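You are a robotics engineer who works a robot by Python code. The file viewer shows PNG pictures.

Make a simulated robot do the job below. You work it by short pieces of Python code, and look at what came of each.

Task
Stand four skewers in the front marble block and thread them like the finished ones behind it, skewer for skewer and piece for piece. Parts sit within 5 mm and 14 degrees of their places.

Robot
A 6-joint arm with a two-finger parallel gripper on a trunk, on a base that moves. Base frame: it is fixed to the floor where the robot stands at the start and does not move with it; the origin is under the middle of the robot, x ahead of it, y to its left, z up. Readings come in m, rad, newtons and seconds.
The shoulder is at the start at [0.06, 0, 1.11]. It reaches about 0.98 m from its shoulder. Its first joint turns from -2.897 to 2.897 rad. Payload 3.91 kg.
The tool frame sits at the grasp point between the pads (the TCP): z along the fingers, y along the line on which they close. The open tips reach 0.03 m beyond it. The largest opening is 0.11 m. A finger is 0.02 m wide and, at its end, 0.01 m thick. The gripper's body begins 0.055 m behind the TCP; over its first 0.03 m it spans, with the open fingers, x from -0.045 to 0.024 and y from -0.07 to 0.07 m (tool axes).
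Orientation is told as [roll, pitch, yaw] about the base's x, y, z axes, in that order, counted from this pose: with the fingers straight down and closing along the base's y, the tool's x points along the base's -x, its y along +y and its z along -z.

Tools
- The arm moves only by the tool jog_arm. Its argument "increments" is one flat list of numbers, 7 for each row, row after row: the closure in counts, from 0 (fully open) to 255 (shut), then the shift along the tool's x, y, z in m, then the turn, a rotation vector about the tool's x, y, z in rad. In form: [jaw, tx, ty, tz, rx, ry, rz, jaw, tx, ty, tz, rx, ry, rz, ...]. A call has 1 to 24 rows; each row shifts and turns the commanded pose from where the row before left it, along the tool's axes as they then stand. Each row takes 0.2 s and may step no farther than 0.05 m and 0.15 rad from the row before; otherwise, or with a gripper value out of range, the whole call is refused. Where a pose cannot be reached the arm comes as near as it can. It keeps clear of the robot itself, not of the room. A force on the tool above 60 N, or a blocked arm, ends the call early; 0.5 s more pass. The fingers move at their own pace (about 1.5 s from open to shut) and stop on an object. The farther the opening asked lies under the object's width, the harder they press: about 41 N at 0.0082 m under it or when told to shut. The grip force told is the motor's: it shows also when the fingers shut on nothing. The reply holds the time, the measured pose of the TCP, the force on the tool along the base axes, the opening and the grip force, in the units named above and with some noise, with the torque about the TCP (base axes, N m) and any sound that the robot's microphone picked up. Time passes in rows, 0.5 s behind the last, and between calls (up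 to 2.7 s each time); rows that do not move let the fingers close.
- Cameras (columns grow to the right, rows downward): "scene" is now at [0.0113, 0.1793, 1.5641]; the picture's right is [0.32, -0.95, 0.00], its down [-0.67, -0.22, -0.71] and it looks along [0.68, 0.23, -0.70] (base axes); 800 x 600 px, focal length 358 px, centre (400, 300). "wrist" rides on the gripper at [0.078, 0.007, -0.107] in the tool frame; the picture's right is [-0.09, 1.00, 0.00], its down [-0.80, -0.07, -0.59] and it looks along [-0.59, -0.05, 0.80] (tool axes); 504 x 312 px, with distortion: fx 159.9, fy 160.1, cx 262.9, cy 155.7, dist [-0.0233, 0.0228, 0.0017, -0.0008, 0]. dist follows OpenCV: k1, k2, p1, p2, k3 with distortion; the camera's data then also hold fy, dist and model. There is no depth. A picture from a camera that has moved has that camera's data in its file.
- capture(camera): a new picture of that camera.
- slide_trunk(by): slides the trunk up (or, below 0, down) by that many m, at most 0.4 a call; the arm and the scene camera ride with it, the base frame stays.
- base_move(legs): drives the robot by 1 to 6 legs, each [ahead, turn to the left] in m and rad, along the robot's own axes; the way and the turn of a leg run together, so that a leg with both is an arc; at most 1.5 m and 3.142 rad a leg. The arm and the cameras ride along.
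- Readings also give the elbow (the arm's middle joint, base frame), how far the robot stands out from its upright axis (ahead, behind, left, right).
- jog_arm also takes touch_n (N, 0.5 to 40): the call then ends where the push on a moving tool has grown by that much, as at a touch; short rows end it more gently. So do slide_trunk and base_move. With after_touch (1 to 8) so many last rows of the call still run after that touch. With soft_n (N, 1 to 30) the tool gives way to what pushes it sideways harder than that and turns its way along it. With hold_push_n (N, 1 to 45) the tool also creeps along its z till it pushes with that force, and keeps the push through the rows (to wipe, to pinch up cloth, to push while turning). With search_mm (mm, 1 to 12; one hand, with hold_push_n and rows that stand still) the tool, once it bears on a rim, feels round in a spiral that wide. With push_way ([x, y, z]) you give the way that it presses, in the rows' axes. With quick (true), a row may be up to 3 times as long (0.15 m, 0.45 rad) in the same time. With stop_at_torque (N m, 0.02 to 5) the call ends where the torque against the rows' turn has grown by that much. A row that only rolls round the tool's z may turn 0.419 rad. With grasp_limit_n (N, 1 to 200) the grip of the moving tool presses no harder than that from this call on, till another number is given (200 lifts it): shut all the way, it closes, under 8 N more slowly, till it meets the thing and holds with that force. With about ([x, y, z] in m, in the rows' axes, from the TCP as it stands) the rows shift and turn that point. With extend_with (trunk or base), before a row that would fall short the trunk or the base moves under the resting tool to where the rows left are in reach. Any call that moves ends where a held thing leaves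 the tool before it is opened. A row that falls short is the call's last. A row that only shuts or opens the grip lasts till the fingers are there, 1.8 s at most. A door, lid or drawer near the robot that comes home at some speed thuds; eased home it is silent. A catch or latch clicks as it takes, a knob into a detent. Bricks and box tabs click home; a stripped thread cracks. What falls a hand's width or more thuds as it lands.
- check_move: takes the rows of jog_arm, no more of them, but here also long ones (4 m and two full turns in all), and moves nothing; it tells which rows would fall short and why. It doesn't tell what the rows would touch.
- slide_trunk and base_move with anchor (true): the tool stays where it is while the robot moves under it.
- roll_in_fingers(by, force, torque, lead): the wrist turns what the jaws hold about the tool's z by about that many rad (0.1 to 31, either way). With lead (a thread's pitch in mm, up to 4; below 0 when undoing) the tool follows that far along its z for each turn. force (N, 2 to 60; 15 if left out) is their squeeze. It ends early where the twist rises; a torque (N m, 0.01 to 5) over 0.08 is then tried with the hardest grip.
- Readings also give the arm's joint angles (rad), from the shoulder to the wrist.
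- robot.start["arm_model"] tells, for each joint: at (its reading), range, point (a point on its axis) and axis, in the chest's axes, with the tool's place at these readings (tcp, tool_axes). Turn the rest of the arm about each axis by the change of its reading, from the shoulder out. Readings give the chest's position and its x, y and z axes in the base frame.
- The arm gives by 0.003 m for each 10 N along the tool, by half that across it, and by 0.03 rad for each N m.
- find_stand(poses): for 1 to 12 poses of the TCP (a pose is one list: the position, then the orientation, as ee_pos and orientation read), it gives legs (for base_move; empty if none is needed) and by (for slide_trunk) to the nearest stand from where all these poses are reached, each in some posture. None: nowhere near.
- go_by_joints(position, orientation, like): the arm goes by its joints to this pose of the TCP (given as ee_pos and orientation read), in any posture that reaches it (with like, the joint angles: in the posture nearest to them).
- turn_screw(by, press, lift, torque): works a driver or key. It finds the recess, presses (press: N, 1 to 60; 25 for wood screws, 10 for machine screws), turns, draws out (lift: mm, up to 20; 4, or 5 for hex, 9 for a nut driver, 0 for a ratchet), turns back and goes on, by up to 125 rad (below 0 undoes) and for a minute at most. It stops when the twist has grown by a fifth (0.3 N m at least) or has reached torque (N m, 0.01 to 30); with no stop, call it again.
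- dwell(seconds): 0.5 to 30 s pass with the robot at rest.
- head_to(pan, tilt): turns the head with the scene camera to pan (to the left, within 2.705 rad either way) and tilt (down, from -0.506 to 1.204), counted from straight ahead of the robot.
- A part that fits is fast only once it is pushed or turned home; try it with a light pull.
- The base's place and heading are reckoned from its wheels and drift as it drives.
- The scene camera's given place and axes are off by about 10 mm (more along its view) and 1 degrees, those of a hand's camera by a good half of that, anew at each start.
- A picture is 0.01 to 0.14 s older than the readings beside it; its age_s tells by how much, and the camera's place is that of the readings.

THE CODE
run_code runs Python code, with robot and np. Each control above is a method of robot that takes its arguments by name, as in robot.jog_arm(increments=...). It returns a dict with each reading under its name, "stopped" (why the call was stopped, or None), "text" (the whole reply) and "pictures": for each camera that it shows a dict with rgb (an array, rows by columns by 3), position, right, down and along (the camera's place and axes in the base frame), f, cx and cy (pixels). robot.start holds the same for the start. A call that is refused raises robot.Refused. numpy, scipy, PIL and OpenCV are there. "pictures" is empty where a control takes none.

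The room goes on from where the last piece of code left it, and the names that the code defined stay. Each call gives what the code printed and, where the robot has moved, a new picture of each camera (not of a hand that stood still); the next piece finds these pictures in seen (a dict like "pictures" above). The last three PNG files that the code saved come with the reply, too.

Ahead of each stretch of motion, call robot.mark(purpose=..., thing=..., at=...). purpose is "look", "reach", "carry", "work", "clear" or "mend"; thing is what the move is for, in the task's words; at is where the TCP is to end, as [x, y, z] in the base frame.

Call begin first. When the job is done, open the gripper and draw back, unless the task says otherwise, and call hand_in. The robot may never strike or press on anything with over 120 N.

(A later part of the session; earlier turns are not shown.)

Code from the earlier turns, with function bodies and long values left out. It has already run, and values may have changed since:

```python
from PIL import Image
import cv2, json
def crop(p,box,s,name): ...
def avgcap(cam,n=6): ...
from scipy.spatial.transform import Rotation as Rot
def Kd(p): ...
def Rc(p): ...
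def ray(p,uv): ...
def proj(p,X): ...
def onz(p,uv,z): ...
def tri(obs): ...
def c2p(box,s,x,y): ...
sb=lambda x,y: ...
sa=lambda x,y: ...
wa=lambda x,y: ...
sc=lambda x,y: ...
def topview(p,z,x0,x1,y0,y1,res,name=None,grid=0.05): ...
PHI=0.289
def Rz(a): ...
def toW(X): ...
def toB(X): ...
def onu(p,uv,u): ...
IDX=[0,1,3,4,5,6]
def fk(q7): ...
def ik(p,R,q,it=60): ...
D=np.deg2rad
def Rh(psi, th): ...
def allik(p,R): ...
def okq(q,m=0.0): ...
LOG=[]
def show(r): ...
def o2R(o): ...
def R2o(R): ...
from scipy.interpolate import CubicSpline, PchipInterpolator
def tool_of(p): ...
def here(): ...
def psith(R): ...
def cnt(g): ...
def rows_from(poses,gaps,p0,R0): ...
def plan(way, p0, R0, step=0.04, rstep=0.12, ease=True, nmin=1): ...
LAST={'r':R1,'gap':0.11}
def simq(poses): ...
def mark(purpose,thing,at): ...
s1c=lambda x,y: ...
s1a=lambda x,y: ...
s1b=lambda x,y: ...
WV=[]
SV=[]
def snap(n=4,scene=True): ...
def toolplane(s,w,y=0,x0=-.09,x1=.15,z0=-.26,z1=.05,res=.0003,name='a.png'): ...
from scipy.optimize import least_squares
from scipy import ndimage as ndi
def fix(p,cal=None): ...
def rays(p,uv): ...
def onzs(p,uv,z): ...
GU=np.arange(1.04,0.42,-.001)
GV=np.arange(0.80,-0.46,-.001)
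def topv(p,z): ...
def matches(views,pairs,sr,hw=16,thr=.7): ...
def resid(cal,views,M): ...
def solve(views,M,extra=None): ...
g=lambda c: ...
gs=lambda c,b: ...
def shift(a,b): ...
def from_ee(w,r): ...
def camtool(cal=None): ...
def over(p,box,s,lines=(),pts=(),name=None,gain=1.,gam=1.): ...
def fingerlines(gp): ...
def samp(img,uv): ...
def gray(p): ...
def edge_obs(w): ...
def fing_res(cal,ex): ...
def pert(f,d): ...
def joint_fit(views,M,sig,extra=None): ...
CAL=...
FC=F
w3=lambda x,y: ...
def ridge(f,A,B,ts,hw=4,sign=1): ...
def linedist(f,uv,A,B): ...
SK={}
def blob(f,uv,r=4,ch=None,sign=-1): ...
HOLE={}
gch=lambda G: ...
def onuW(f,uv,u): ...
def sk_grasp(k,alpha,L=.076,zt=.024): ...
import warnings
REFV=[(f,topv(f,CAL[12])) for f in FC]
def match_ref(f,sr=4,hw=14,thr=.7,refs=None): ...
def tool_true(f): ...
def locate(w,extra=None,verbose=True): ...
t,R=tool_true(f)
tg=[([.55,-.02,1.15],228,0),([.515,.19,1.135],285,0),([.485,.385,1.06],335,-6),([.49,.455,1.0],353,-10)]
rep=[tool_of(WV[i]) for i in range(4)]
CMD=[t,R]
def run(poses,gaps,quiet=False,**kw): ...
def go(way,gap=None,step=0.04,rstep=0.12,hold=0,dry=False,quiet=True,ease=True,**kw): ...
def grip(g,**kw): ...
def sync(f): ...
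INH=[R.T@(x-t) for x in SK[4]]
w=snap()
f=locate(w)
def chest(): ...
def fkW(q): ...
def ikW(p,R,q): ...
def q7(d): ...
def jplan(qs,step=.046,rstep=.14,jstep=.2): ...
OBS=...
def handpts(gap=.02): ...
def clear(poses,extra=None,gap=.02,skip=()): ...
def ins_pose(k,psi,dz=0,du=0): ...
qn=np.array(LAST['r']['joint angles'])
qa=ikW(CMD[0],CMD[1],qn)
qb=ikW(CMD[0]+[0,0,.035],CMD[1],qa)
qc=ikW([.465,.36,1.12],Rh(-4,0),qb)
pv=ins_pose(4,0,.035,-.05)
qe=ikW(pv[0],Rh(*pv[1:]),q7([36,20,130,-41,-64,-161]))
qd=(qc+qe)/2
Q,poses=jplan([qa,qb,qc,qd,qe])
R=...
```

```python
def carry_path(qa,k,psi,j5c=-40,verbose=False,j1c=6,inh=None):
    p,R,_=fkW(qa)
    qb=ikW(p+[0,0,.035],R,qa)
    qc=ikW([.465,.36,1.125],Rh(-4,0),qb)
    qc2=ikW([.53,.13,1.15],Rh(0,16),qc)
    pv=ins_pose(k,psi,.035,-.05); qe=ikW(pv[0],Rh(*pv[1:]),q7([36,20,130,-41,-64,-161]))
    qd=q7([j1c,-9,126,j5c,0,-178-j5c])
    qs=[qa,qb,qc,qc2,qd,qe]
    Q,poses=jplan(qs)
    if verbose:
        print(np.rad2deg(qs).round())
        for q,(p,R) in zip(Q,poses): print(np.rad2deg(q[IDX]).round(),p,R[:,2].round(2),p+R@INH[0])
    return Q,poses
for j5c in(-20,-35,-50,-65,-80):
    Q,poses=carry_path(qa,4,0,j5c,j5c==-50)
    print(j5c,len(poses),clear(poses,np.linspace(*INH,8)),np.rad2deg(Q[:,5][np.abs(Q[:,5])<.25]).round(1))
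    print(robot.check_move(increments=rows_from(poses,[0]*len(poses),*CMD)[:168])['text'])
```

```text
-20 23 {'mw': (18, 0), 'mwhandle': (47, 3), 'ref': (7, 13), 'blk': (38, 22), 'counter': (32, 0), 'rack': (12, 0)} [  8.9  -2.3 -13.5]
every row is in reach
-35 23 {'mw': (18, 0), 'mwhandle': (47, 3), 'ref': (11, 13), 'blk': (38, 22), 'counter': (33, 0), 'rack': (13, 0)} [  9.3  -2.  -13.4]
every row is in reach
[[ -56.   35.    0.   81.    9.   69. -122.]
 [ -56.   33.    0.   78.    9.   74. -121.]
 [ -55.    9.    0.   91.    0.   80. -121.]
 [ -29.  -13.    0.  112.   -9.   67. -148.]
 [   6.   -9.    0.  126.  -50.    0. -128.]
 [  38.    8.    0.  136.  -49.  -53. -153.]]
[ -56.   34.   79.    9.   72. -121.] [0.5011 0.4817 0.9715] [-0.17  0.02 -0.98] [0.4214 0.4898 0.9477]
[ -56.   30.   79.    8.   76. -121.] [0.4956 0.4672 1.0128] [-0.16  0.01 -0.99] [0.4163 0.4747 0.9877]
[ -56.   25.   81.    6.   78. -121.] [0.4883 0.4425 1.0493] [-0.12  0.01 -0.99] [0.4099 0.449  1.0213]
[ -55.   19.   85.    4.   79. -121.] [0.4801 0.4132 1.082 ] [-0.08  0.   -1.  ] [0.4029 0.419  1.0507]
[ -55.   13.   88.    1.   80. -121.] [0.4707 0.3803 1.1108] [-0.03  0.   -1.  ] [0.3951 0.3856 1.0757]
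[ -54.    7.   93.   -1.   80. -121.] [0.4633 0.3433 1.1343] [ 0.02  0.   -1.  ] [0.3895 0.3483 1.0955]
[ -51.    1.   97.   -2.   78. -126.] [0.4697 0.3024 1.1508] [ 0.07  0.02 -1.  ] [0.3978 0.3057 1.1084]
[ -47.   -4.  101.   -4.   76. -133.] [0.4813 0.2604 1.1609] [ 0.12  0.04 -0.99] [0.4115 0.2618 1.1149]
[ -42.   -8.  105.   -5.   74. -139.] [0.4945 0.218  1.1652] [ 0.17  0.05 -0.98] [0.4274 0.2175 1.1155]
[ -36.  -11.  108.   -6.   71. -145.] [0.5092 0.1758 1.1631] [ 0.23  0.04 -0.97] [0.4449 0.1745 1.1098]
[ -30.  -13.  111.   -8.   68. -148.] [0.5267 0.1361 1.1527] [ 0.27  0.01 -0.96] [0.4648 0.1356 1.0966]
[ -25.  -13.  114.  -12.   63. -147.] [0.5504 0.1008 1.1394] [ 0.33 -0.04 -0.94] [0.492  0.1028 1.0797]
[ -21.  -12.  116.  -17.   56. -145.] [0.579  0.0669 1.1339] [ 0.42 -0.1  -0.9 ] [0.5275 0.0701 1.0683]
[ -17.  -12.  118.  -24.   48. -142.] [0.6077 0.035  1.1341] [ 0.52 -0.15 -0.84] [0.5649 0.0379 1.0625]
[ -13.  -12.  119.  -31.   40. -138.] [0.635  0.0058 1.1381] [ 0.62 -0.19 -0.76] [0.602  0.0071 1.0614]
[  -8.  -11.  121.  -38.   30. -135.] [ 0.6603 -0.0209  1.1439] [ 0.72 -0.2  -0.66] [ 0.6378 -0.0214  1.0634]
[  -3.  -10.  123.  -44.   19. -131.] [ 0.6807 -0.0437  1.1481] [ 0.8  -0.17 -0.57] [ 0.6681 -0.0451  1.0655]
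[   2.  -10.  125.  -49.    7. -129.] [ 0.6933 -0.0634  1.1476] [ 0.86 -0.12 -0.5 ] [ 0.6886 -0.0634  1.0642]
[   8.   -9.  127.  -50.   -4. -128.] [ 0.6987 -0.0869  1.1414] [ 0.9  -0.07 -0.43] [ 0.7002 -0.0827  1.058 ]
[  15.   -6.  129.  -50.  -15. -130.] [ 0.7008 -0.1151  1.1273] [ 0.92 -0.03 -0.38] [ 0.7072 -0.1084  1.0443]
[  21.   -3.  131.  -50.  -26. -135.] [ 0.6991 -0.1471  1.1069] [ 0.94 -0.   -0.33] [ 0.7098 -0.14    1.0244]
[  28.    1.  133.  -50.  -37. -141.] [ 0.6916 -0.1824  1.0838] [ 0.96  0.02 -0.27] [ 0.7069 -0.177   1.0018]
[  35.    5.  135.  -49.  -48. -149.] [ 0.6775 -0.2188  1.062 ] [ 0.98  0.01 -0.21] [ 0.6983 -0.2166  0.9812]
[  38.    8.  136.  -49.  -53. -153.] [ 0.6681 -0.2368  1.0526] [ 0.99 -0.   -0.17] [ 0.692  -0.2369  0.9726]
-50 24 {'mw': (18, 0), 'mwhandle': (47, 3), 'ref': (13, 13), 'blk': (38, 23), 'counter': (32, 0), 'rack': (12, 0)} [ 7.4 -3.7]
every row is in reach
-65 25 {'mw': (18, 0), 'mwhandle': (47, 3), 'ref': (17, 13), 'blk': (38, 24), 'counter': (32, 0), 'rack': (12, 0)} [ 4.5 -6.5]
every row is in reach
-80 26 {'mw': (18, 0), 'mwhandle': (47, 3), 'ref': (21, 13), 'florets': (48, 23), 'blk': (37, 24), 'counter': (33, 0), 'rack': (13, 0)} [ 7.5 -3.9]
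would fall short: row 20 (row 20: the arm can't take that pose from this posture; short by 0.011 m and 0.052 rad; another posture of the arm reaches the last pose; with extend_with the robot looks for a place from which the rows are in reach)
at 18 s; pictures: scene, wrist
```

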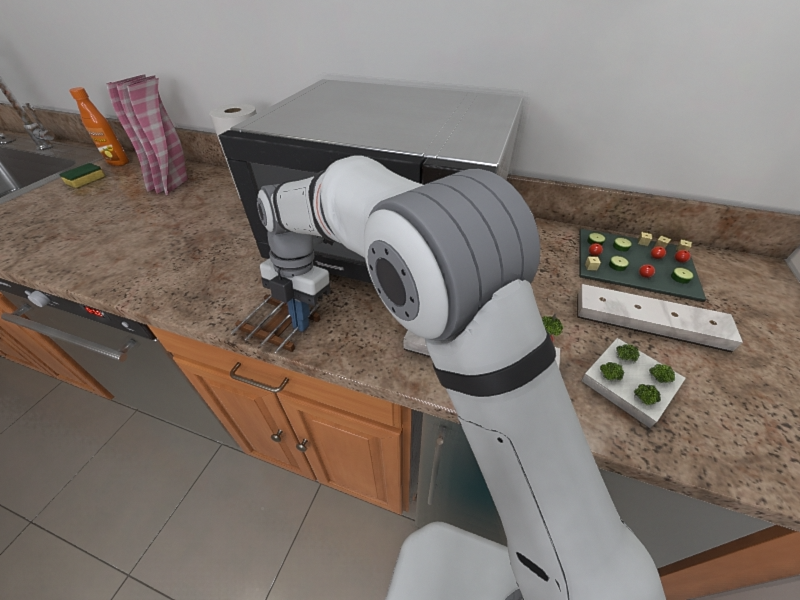

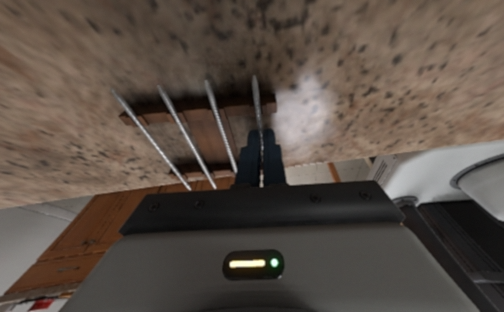

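```python
def carry_path(qa,k,psi,j5c=-40,verbose=False,j1c=6,j2c=-10,j4c=123):
    p,R,_=fkW(qa)
    qb=ikW(p+[0,0,.035],R,qa)
    qc=ikW([.465,.36,1.13],Rh(-4,0),qb)
    qc2=ikW([.53,.13,1.18],Rh(0,18),qc)
    pv=ins_pose(k,psi,.03,-.045); qe=ikW(pv[0],Rh(*pv[1:]),q7([36,20,130,-41,-64,-161]))
    qd=q7([j1c,j2c,j4c,j5c,0,-178-j5c])
    qs=[qa,qb,qc,qc2,qd,qe]
    Q,poses=jplan(qs,step=.048,rstep=.142); poses[-1]=(pv[0],Rh(*pv[1:]))
    if verbose:
        for q,(p,R) in zip(Q,poses): print(np.rad2deg(q[IDX]).round(),p,R[:,2].round(2),p+R@INH[0])
    return Q,poses
def maxstep(poses):
    a=np.array(rows_from(poses,[0]*len(poses),*CMD)).reshape(-1,7); return np.linalg.norm(a[:,1:4],axis=1).max(),np.linalg.norm(a[:,4:],axis=1).max()
qa=ikW(*CMD,np.array(LAST['r']['joint angles']))
Q,poses=carry_path(qa,4,0)
cl=clear(poses,np.linspace(*INH,8)); ck=robot.check_move(increments=rows_from(poses,[0]*len(poses),*CMD)[:168])['text']
print(len(poses),cl,ck,maxstep(poses))
if ck.startswith('every') and cl.get('ref',(99,))[0]>28 and len(poses)<=24:
    mark('carry','first skewer',ins_pose(4,0,-.022)[0])
    r=run(poses+([poses[-1]] if len(poses)<24 else []),[0]*25)
```

```text
24 {'mw': (18, 0), 'mwhandle': (47, 3), 'ref': (41, 13), 'blk': (32, 23), 'counter': (33, 0), 'rack': (13, 0)} every row is in reach (np.float64(0.0461072942740578), np.float64(0.13629956767904866))
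{'stopped': None, 'clock': 23.7, 'ee_pos': [0.7123, -0.0385, 1.0481], 'orientation': [0.01, 1.391, -2.846], 'wrist_force': [0.6, 0.5, -0.2], 'moment': [0.01, 0.01, 0.03], 'finger_gap': 0.0021, 'grasp_force': 41.2}
  q [  37.6    8.4    0.   135.5  -48.   -52.7 -153.7] chest [0.1386, 0.01, 0.9705] base [0.1366, 0.0109, 0.298]
   ["joints allow a turn about the tool's z of: [5.585, -0.349]"]
  t 23.7 cmd [ 0.6731 -0.2368  1.0476] [ 0.  80.1  0. ] read-cmd mm [-0.6 -1.2  1.4] F [ 0.7  0.3 -0.2] gap 0.0021 41.2
at 24 s; pictures: scene, wrist
```

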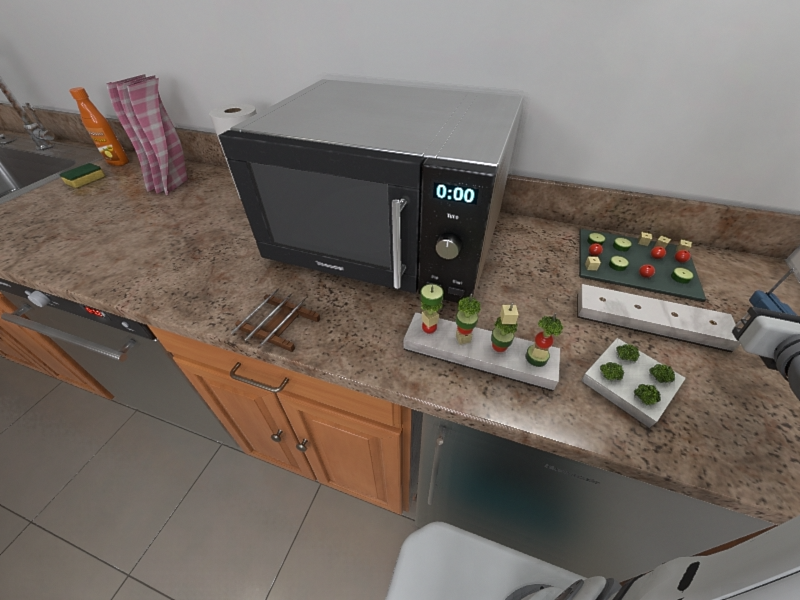

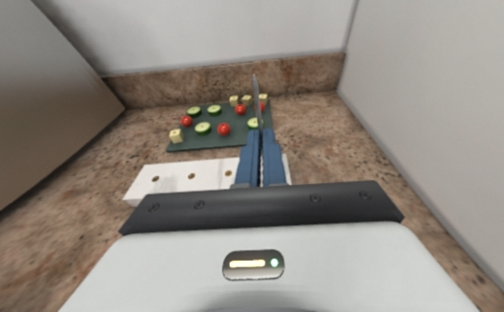

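```python
def settle():
    r=robot.dwell(seconds=0.5); LAST['r']=r; return r
settle(); w=snap()
def hole_extra(w,ks):
    f0=fix(w); ob={k:blob(f0,blob(f0,proj(f0,HOLE[k])[0],5),4) for k in ks}
    return ob,(lambda f:np.concatenate([(proj(f,HOLE[k])[0]-ob[k])/.25 for k in ks]))
f=locate(w); ob,ex=hole_extra(w,(1,2,3)); print({k:proj(f,HOLE[k])[0]-ob[k] for k in ob},tool_true(f)[0],psith(tool_true(f)[1]))
f=locate(w,ex); print({k:proj(f,HOLE[k])[0]-ob[k] for k in ob},tool_true(f)[0],psith(tool_true(f)[1]),CMD[0])
t,R=tool_true(f); sk=[t+R@x for x in INH]; print(sk)
over(f,(110,60,330,210),6,[proj(f,sk)],[proj(f,HOLE[k])[0] for k in HOLE],name='a.png')
fs=fix(SV[-1]); over(fs,(680,240,800,380),8,[proj(fs,sk)],[proj(fs,HOLE[k])[0] for k in HOLE],name='b.png');
```

```text
locate n 426 res 0.08 tool off mm [-1.18 -0.9  -0.72] rot mrad [0.8 1.6 1.6]
{1: array([ 0.9499, -0.2054]), 2: array([ 0.8532, -0.231 ]), 3: array([ 0.235 , -0.0776])} [ 0.6719 -0.2379  1.0472] [-0.1976 79.9909  0.1198]
  locate n 427 res 0.08 tool off mm [-0.83 -1.62 -0.81] rot mrad [2.1 2.  3.1]
{1: array([ 0.7142, -0.135 ]), 2: array([ 0.568 , -0.1419]), 3: array([-0.0718,  0.0292])} [ 0.6722 -0.2386  1.0471] [-0.1114 79.9666  0.047 ] [ 0.6731 -0.2368  1.0476]
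[array([ 0.6959, -0.2387,  0.967 ]), array([ 0.6962, -0.2386,  1.1024])]
at 24 s; pictures: scene, wrist, a.png, b.png
```

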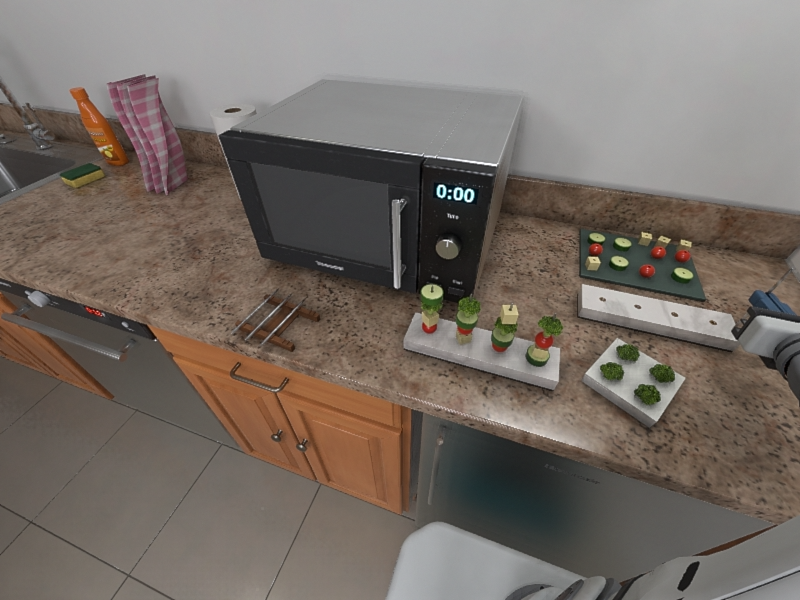

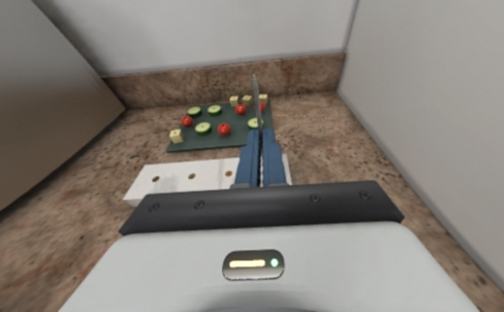

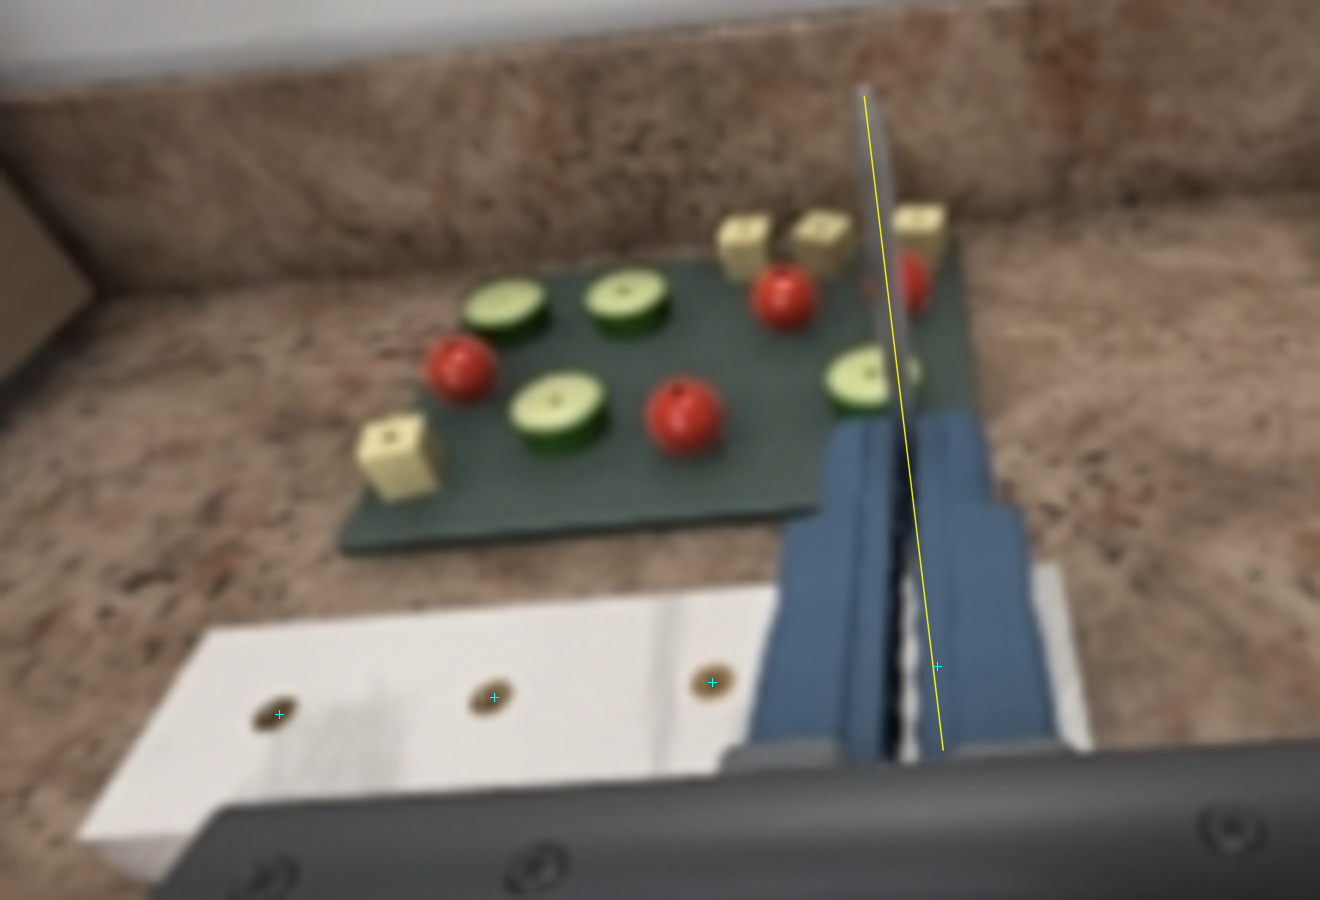

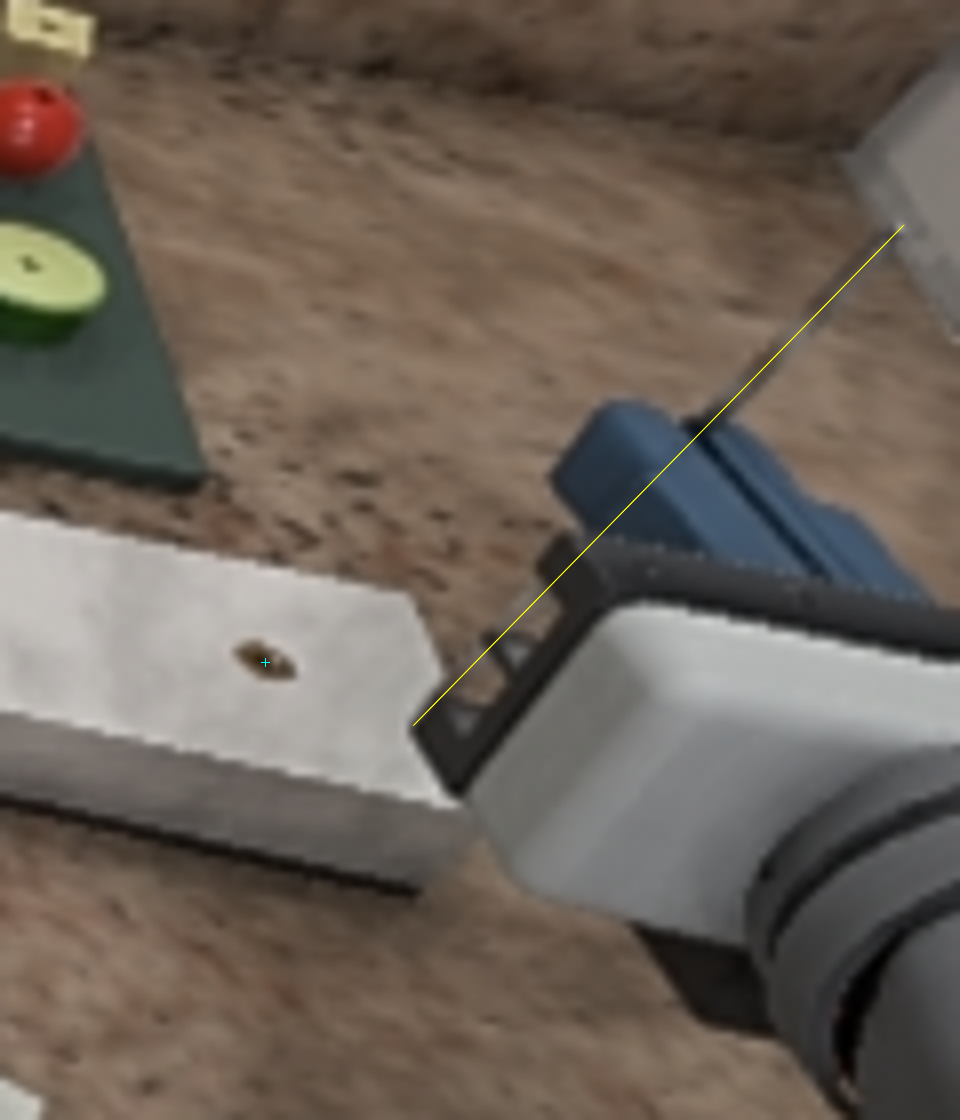

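```python
def blob2(f,uv,r=5,sat=.45):
    G=f['rgb'].astype(float)[...,2]; uv=np.array(uv,float)
    for it in range(4):
        x0,y0=np.round(uv).astype(int); Y,X=np.mgrid[y0-r-2:y0+r+3,x0-r-2:x0+r+3]; d=np.hypot(X-uv[0],Y-uv[1]); g_=G[Y,X]
        bg=np.median(g_[(d>r)&(d<r+1.5)]); w=np.clip(bg-g_,0,None)*(d<=r); w=np.clip((w/w.max()-.15)/(sat-.15),0,1)
        uv=np.array([(w*X).sum(),(w*Y).sum()])/w.sum()
    return uv
fI4=locate(w)
HO=[]
for f_,ks,r_ in((FC[0],(3,4),4),(FC[1],(1,2,3,4),5),(FC[5],(1,2,3,4),5),(fI4,(1,2,3),5)):
    for k in ks: HO.append((f_,k,blob2(f_,proj(f_,HOLE[k])[0],r_+(1 if f_ is FC[1] and k==4 else 0)-(1 if f_ is FC[1] and k==1 else 0))))
def hmod(x,k): return np.array([x[0]+(k-2.5)*x[4]*np.sin(x[3]),x[1]-(k-2.5)*x[4]*np.cos(x[3]),x[2]])
s_=least_squares(lambda x:np.concatenate([proj(f_,hmod(x,k))[0]-u for f_,k,u in HO]),[.7416,-.144,.937,0,.062],x_scale=.001)
print(s_.x,s_.fun.reshape(-1,2).round(2).tolist())
HOLE={k:hmod(s_.x,k) for k in(1,2,3,4)}; print(HOLE, tool_true(fI4)[0])
```

```text
locate n 426 res 0.08 tool off mm [-1.18 -0.9  -0.72] rot mrad [0.8 1.6 1.6]
[ 0.7409 -0.1435  0.938   0.0092  0.0621] [[0.12, 0.07], [0.08, 0.15], [0.2, 0.15], [0.18, -0.06], [0.17, 0.04], [0.04, -0.05], [0.1, -0.02], [0.09, -0.01], [0.13, 0.0], [0.05, 0.03], [0.06, -0.02], [0.13, 0.04], [0.03, -0.06]]
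{1: array([ 0.7401, -0.0503,  0.938 ]), 2: array([ 0.7406, -0.1124,  0.938 ]), 3: array([ 0.7412, -0.1746,  0.938 ]), 4: array([ 0.7418, -0.2367,  0.938 ])} [ 0.6719 -0.2379  1.0472]
at 24 s; pictures: none, as the robot has not moved
```

```python
sync(fI4); REFV.append((fI4,topv(fI4,CAL[12])))
p1,ps,th=ins_pose(4,0,.006)
go([(p1+[-.012,0,.008],ps,th),(p1,ps,th)],step=.02,hold=2); w=snap()
f=locate(w); t,R=tool_true(f); sk=[t+R@x for x in INH]; print(sk,HOLE[4])
fs=fix(SV[-1]); over(fs,(680,240,800,380),8,[proj(fs,sk)],[proj(fs,HOLE[k])[0] for k in HOLE],name='b.png'); crop(fs,(680,240,800,380),8,'a.png')
```

```text
sync mm [-1.28 -1.03 -0.41] mrad [-2.1  1.8 -3.5]
  t 25.5 cmd [ 0.7179 -0.2367  1.024 ] [ 0.  80.1  0. ] read-cmd mm [ 0.5 -0.6 -0.6] F [0.3 0.  0.3] gap 0.0021 41.2
   ['mean force: [0.41, -0.47, 0.22]']
  locate n 834 res 0.06 tool off mm [ 0.01 -0.14  0.05] rot mrad [0.6 0.4 0.4]
[array([ 0.7421, -0.2374,  0.9434]), array([ 0.7424, -0.2372,  1.0787])] [ 0.7418 -0.2367  0.938 ]
at 26 s; pictures: scene, wrist, b.png, a.png
```

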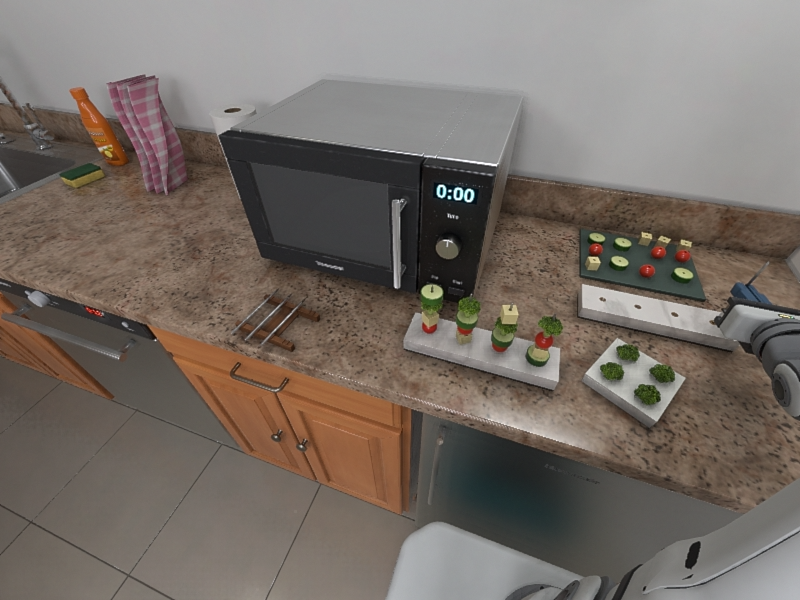

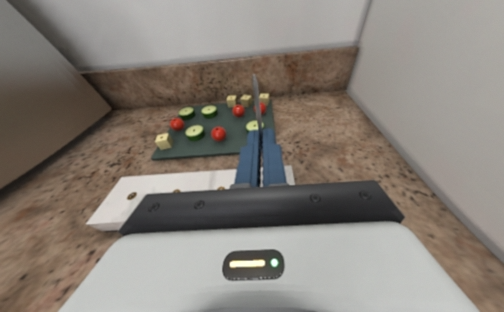

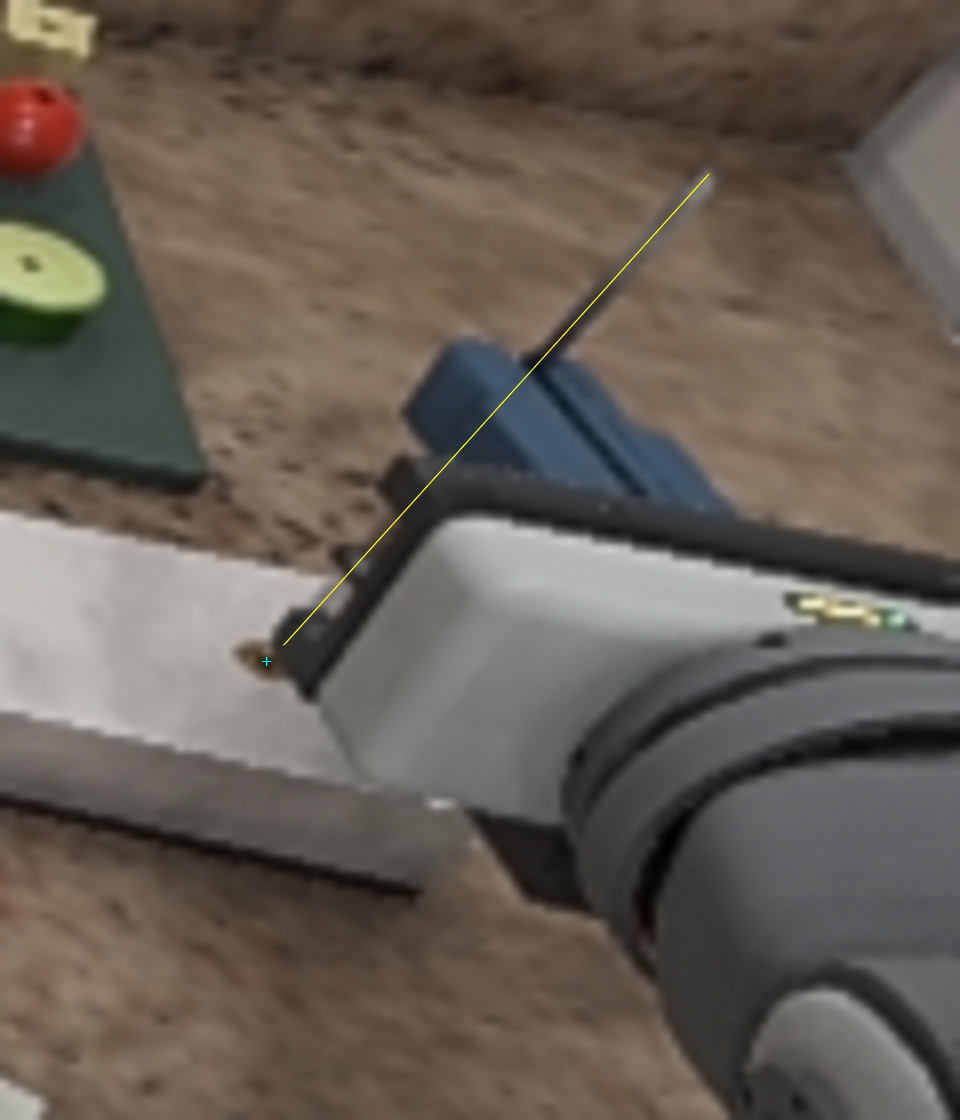

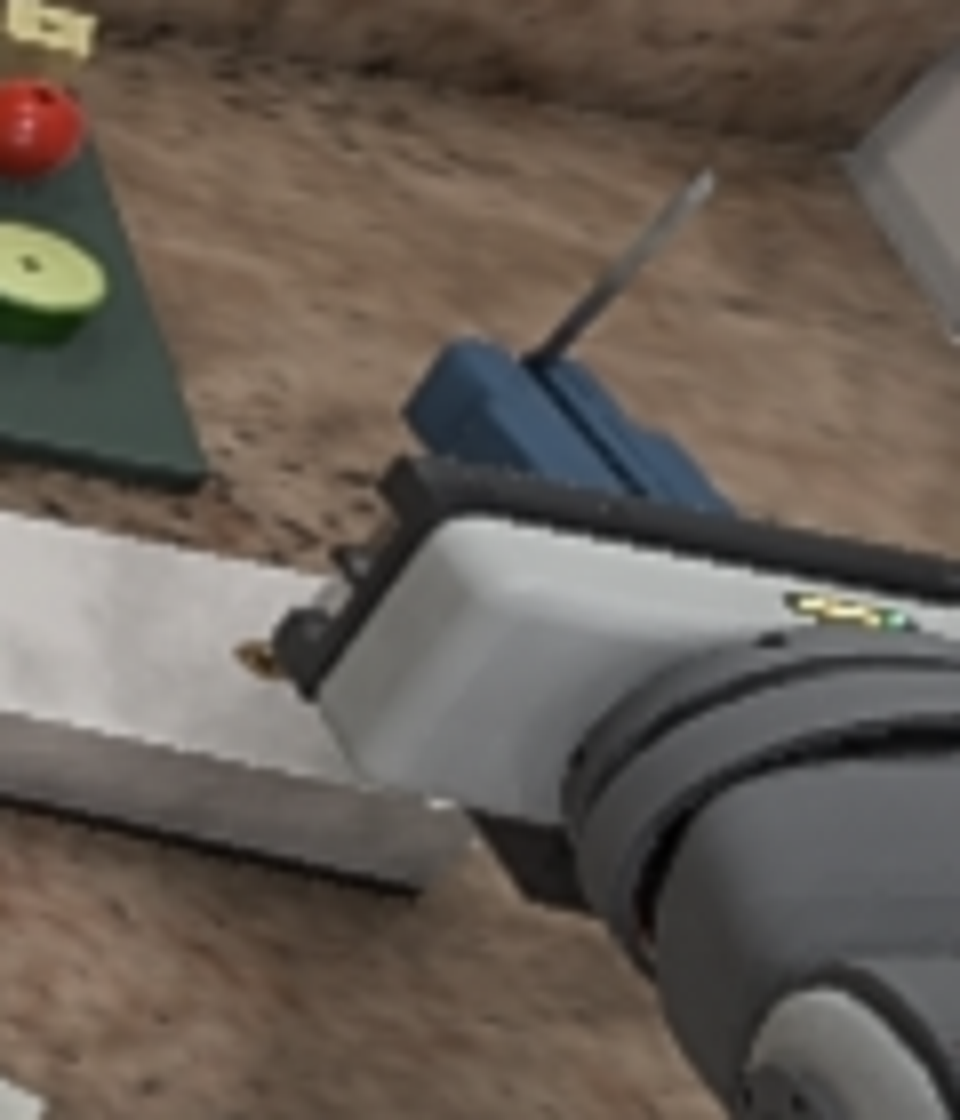

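```python
sync(f)
r=go([ins_pose(4,0,.002),ins_pose(4,0,-.027)],step=.003,touch_n=5,ease=False); settle(); show(LAST['r']); w=snap()
f=locate(w); t,R=tool_true(f); sk=[t+R@x for x in INH]; print(sk,HOLE[4])
fs=fix(SV[-1]); over(fs,(680,240,800,380),8,[proj(fs,sk)],name='b.png'); over(f,(170,50,350,200),6,[proj(camtool(),INH)],name='a.png');
```

```text
sync mm [ 0.52 -0.69 -0.55] mrad [-1.7  2.   6.7]
  t 28.1 cmd [ 0.7179 -0.2367  0.991 ] [ 0.  80.1  0. ] read-cmd mm [-0.7 -0.9  2.3] F [-0.7  0.1  2.4] gap 0.0027 41.4
{'stopped': None, 'clock': 28.6, 'ee_pos': [0.7544, -0.0233, 0.992], 'orientation': [-0.006, 1.405, -2.861], 'wrist_force': [-0.1, 0.6, 2.0], 'moment': [0.0, -0.07, -0.03], 'finger_gap': 0.0027, 'grasp_force': 40.8}
  q [  33.4   19.9    0.   131.6  -39.4  -57.3 -162.1] chest [0.1385, 0.01, 0.9705] base [0.1366, 0.0109, 0.298]
   ['mean force: [0.2, 0.47, 1.77]']
  locate n 792 res 0.07 tool off mm [ 0.03  0.27 -1.67] rot mrad [0.4 1.  0.2]
[array([ 0.7417, -0.2373,  0.9118]), array([ 0.7406, -0.2374,  1.0471])] [ 0.7418 -0.2367  0.938 ]
at 29 s; pictures: scene, wrist, b.png, a.png
```

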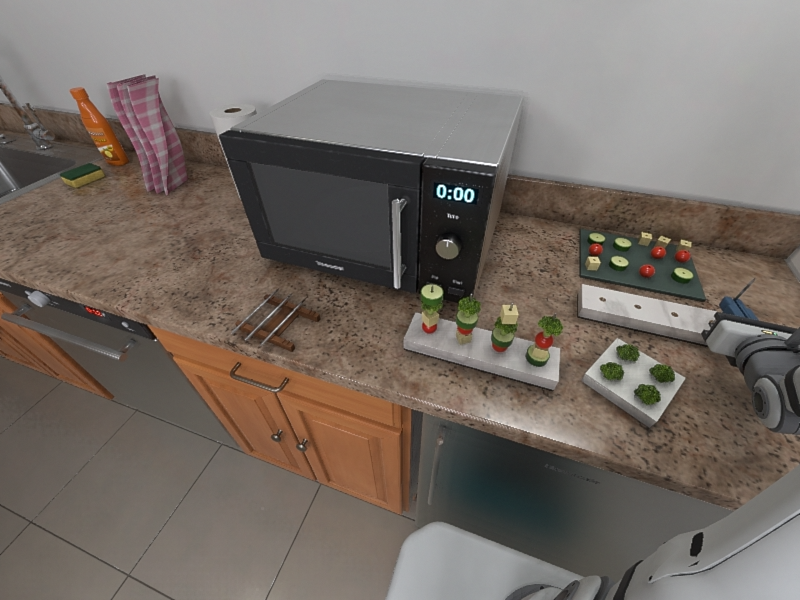

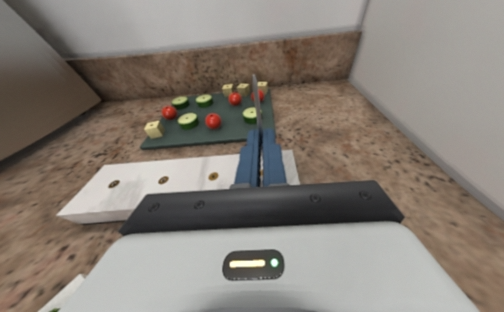

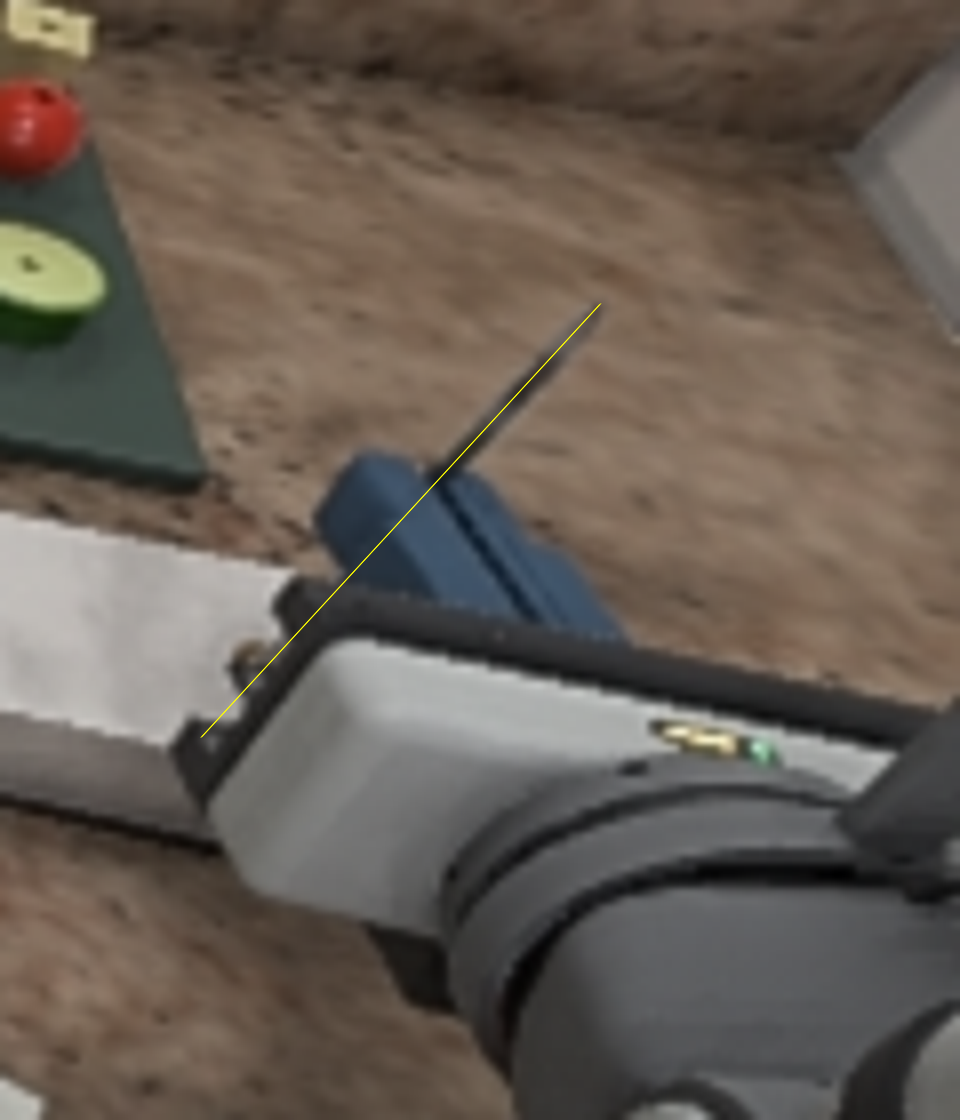

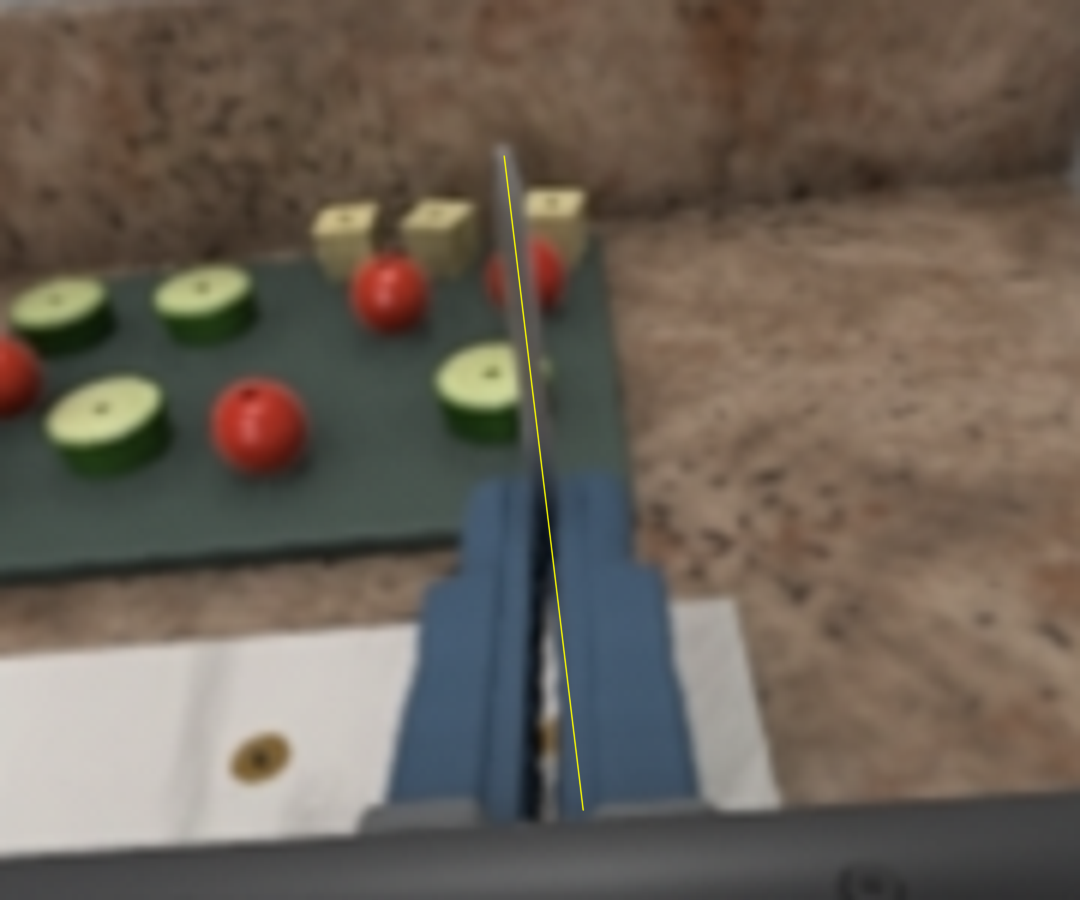

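```python
CM0=[x.copy() for x in CMD]
r=go([ins_pose(4,0,-.031)],step=.001,touch_n=7,ease=False); settle(); show(LAST['r']); w=snap()
f=locate(w); t,R=tool_true(f); sk=[t+R@x for x in INH]; print(sk,HOLE[4])
over(f,(170,50,350,200),6,[proj(camtool(),INH)],name='a.png');
```

```text
{'stopped': "stopped in row 5: the force on the tool changed by as much as was asked; the commanded pose now lies on the row's line, as far along as the tool got", 'clock': 30.4, 'ee_pos': [0.7542, -0.0233, 0.992], 'orientation': [0.0, 1.404, -2.852], 'wrist_force': [0.5, 0.2, 2.5], 'moment': [0.02, -0.06, 0.0], 'finger_gap': 0.0027, 'grasp_force': 41.1}
  q [  33.4   19.9    0.   131.7  -39.4  -57.4 -162.2] chest [0.1386, 0.01, 0.9704] base [0.1366, 0.0109, 0.298]
   ["joints allow a turn about the tool's z of: [5.76, -0.175]", "stopped in row 5: the force on the tool changed by as much as was asked; the commanded pose now lies on the row's line, as far along as the tool got"]
  t 30.4 cmd [ 0.7178 -0.2372  0.9937] [-0.1 80.6  0. ] read-cmd mm [0. 0. 0.] F [0.5 0.  2.5] gap 0.0027 41.1
{'stopped': None, 'clock': 30.9, 'ee_pos': [0.7542, -0.0233, 0.992], 'orientation': [0.0, 1.404, -2.852], 'wrist_force': [1.5, -0.1, 0.3], 'moment': [0.03, -0.07, 0.0], 'finger_gap': 0.0027, 'grasp_force': 41.2}
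  q [  33.4   19.9    0.   131.7  -39.4  -57.4 -162.2] chest [0.1386, 0.01, 0.9704] base [0.1366, 0.0109, 0.298]
   ['mean force: [0.44, 0.59, 1.0]']
  locate n 791 res 0.06 tool off mm [-0.76 -0.09 -2.05] rot mrad [-0.2  0.4  0.2]
[array([ 0.7415, -0.2373,  0.9118]), array([ 0.7404, -0.2373,  1.0472])] [ 0.7418 -0.2367  0.938 ]
at 31 s; pictures: scene, wrist, a.png
```

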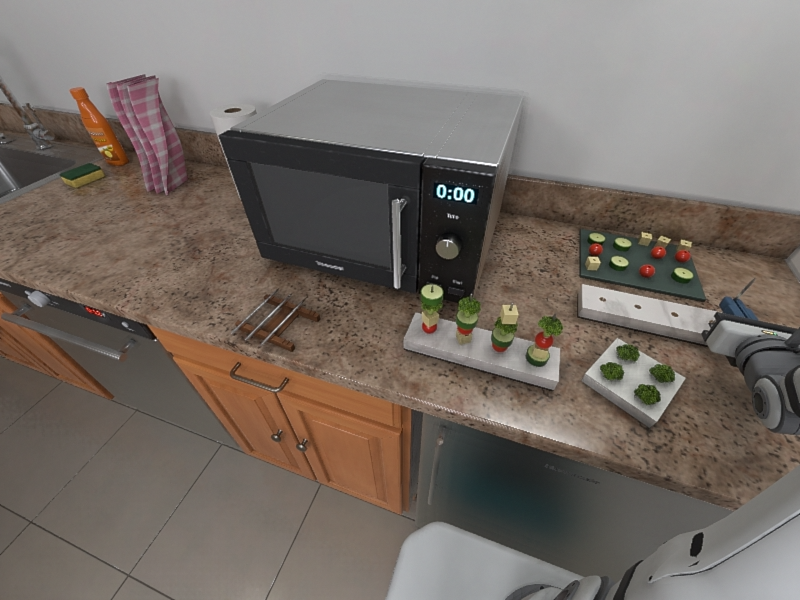

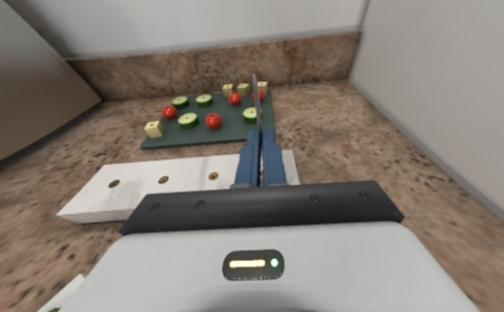

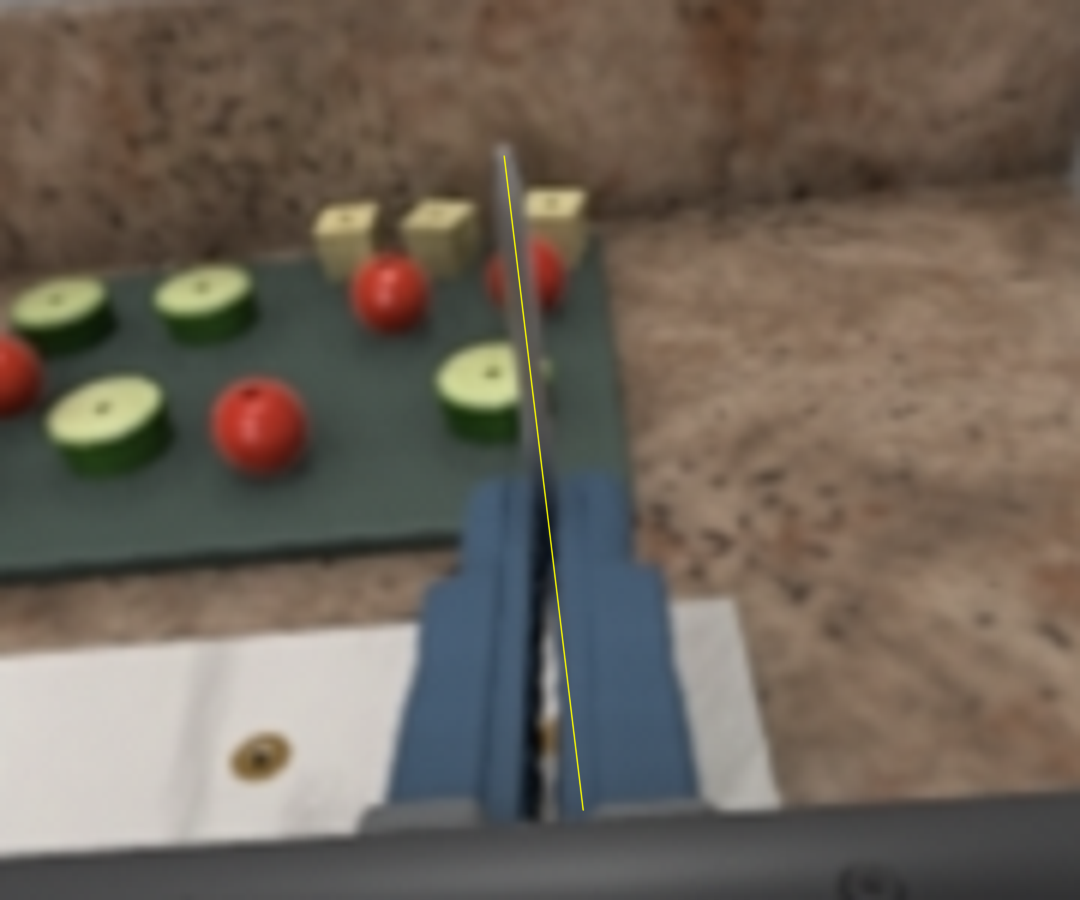

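```python
fI4b=f; sync(f)
TIP={4:np.array([.7412,-.237,1.048])}
print('spine top',tri([(FC[4],c2p((90,30),6,515,372)),(REFV[6][0],c2p((90,50),5,490,352)),(FC[5],s1c(578,272))]))
Fs=FC[5]; f5=FC[4]; f6=REFV[6][0]
def sl(z,off): 
    A=(SK[2][0]+SK[3][0])/2;B=(SK[2][1]+SK[3][1])/2;d=(B-A)/np.linalg.norm(B-A);n_=np.array([d[1],-d[0],0]);A=A+d*.028+n_*off;B=A+d*.076;A[2]=B[2]=z;return [A,B]
ims=[]
for ff,box,s_ in((Fs,(245,285,325,355),9),(f5,(150,70,230,140),9),(f6,(160,90,240,160),9)):
    ims.append(over(ff,box,s_,[proj(ff,sl(z,o)) for z,o in((.916,.018),(.916,-.018),(.908,.018))],gam=.6))
Image.fromarray(np.hstack(ims)).save('a.png')
```

```text
sync mm [-0.79 -0.09 -2.07] mrad [-0.2  0.7  0.1]
spine top (array([0.5275, 0.5426, 0.9181]), [array([0.1, 0.6]), array([-0.7, -0.2]), array([0.3, 0.1])])
at 31 s; pictures: none, as the robot has not moved
```

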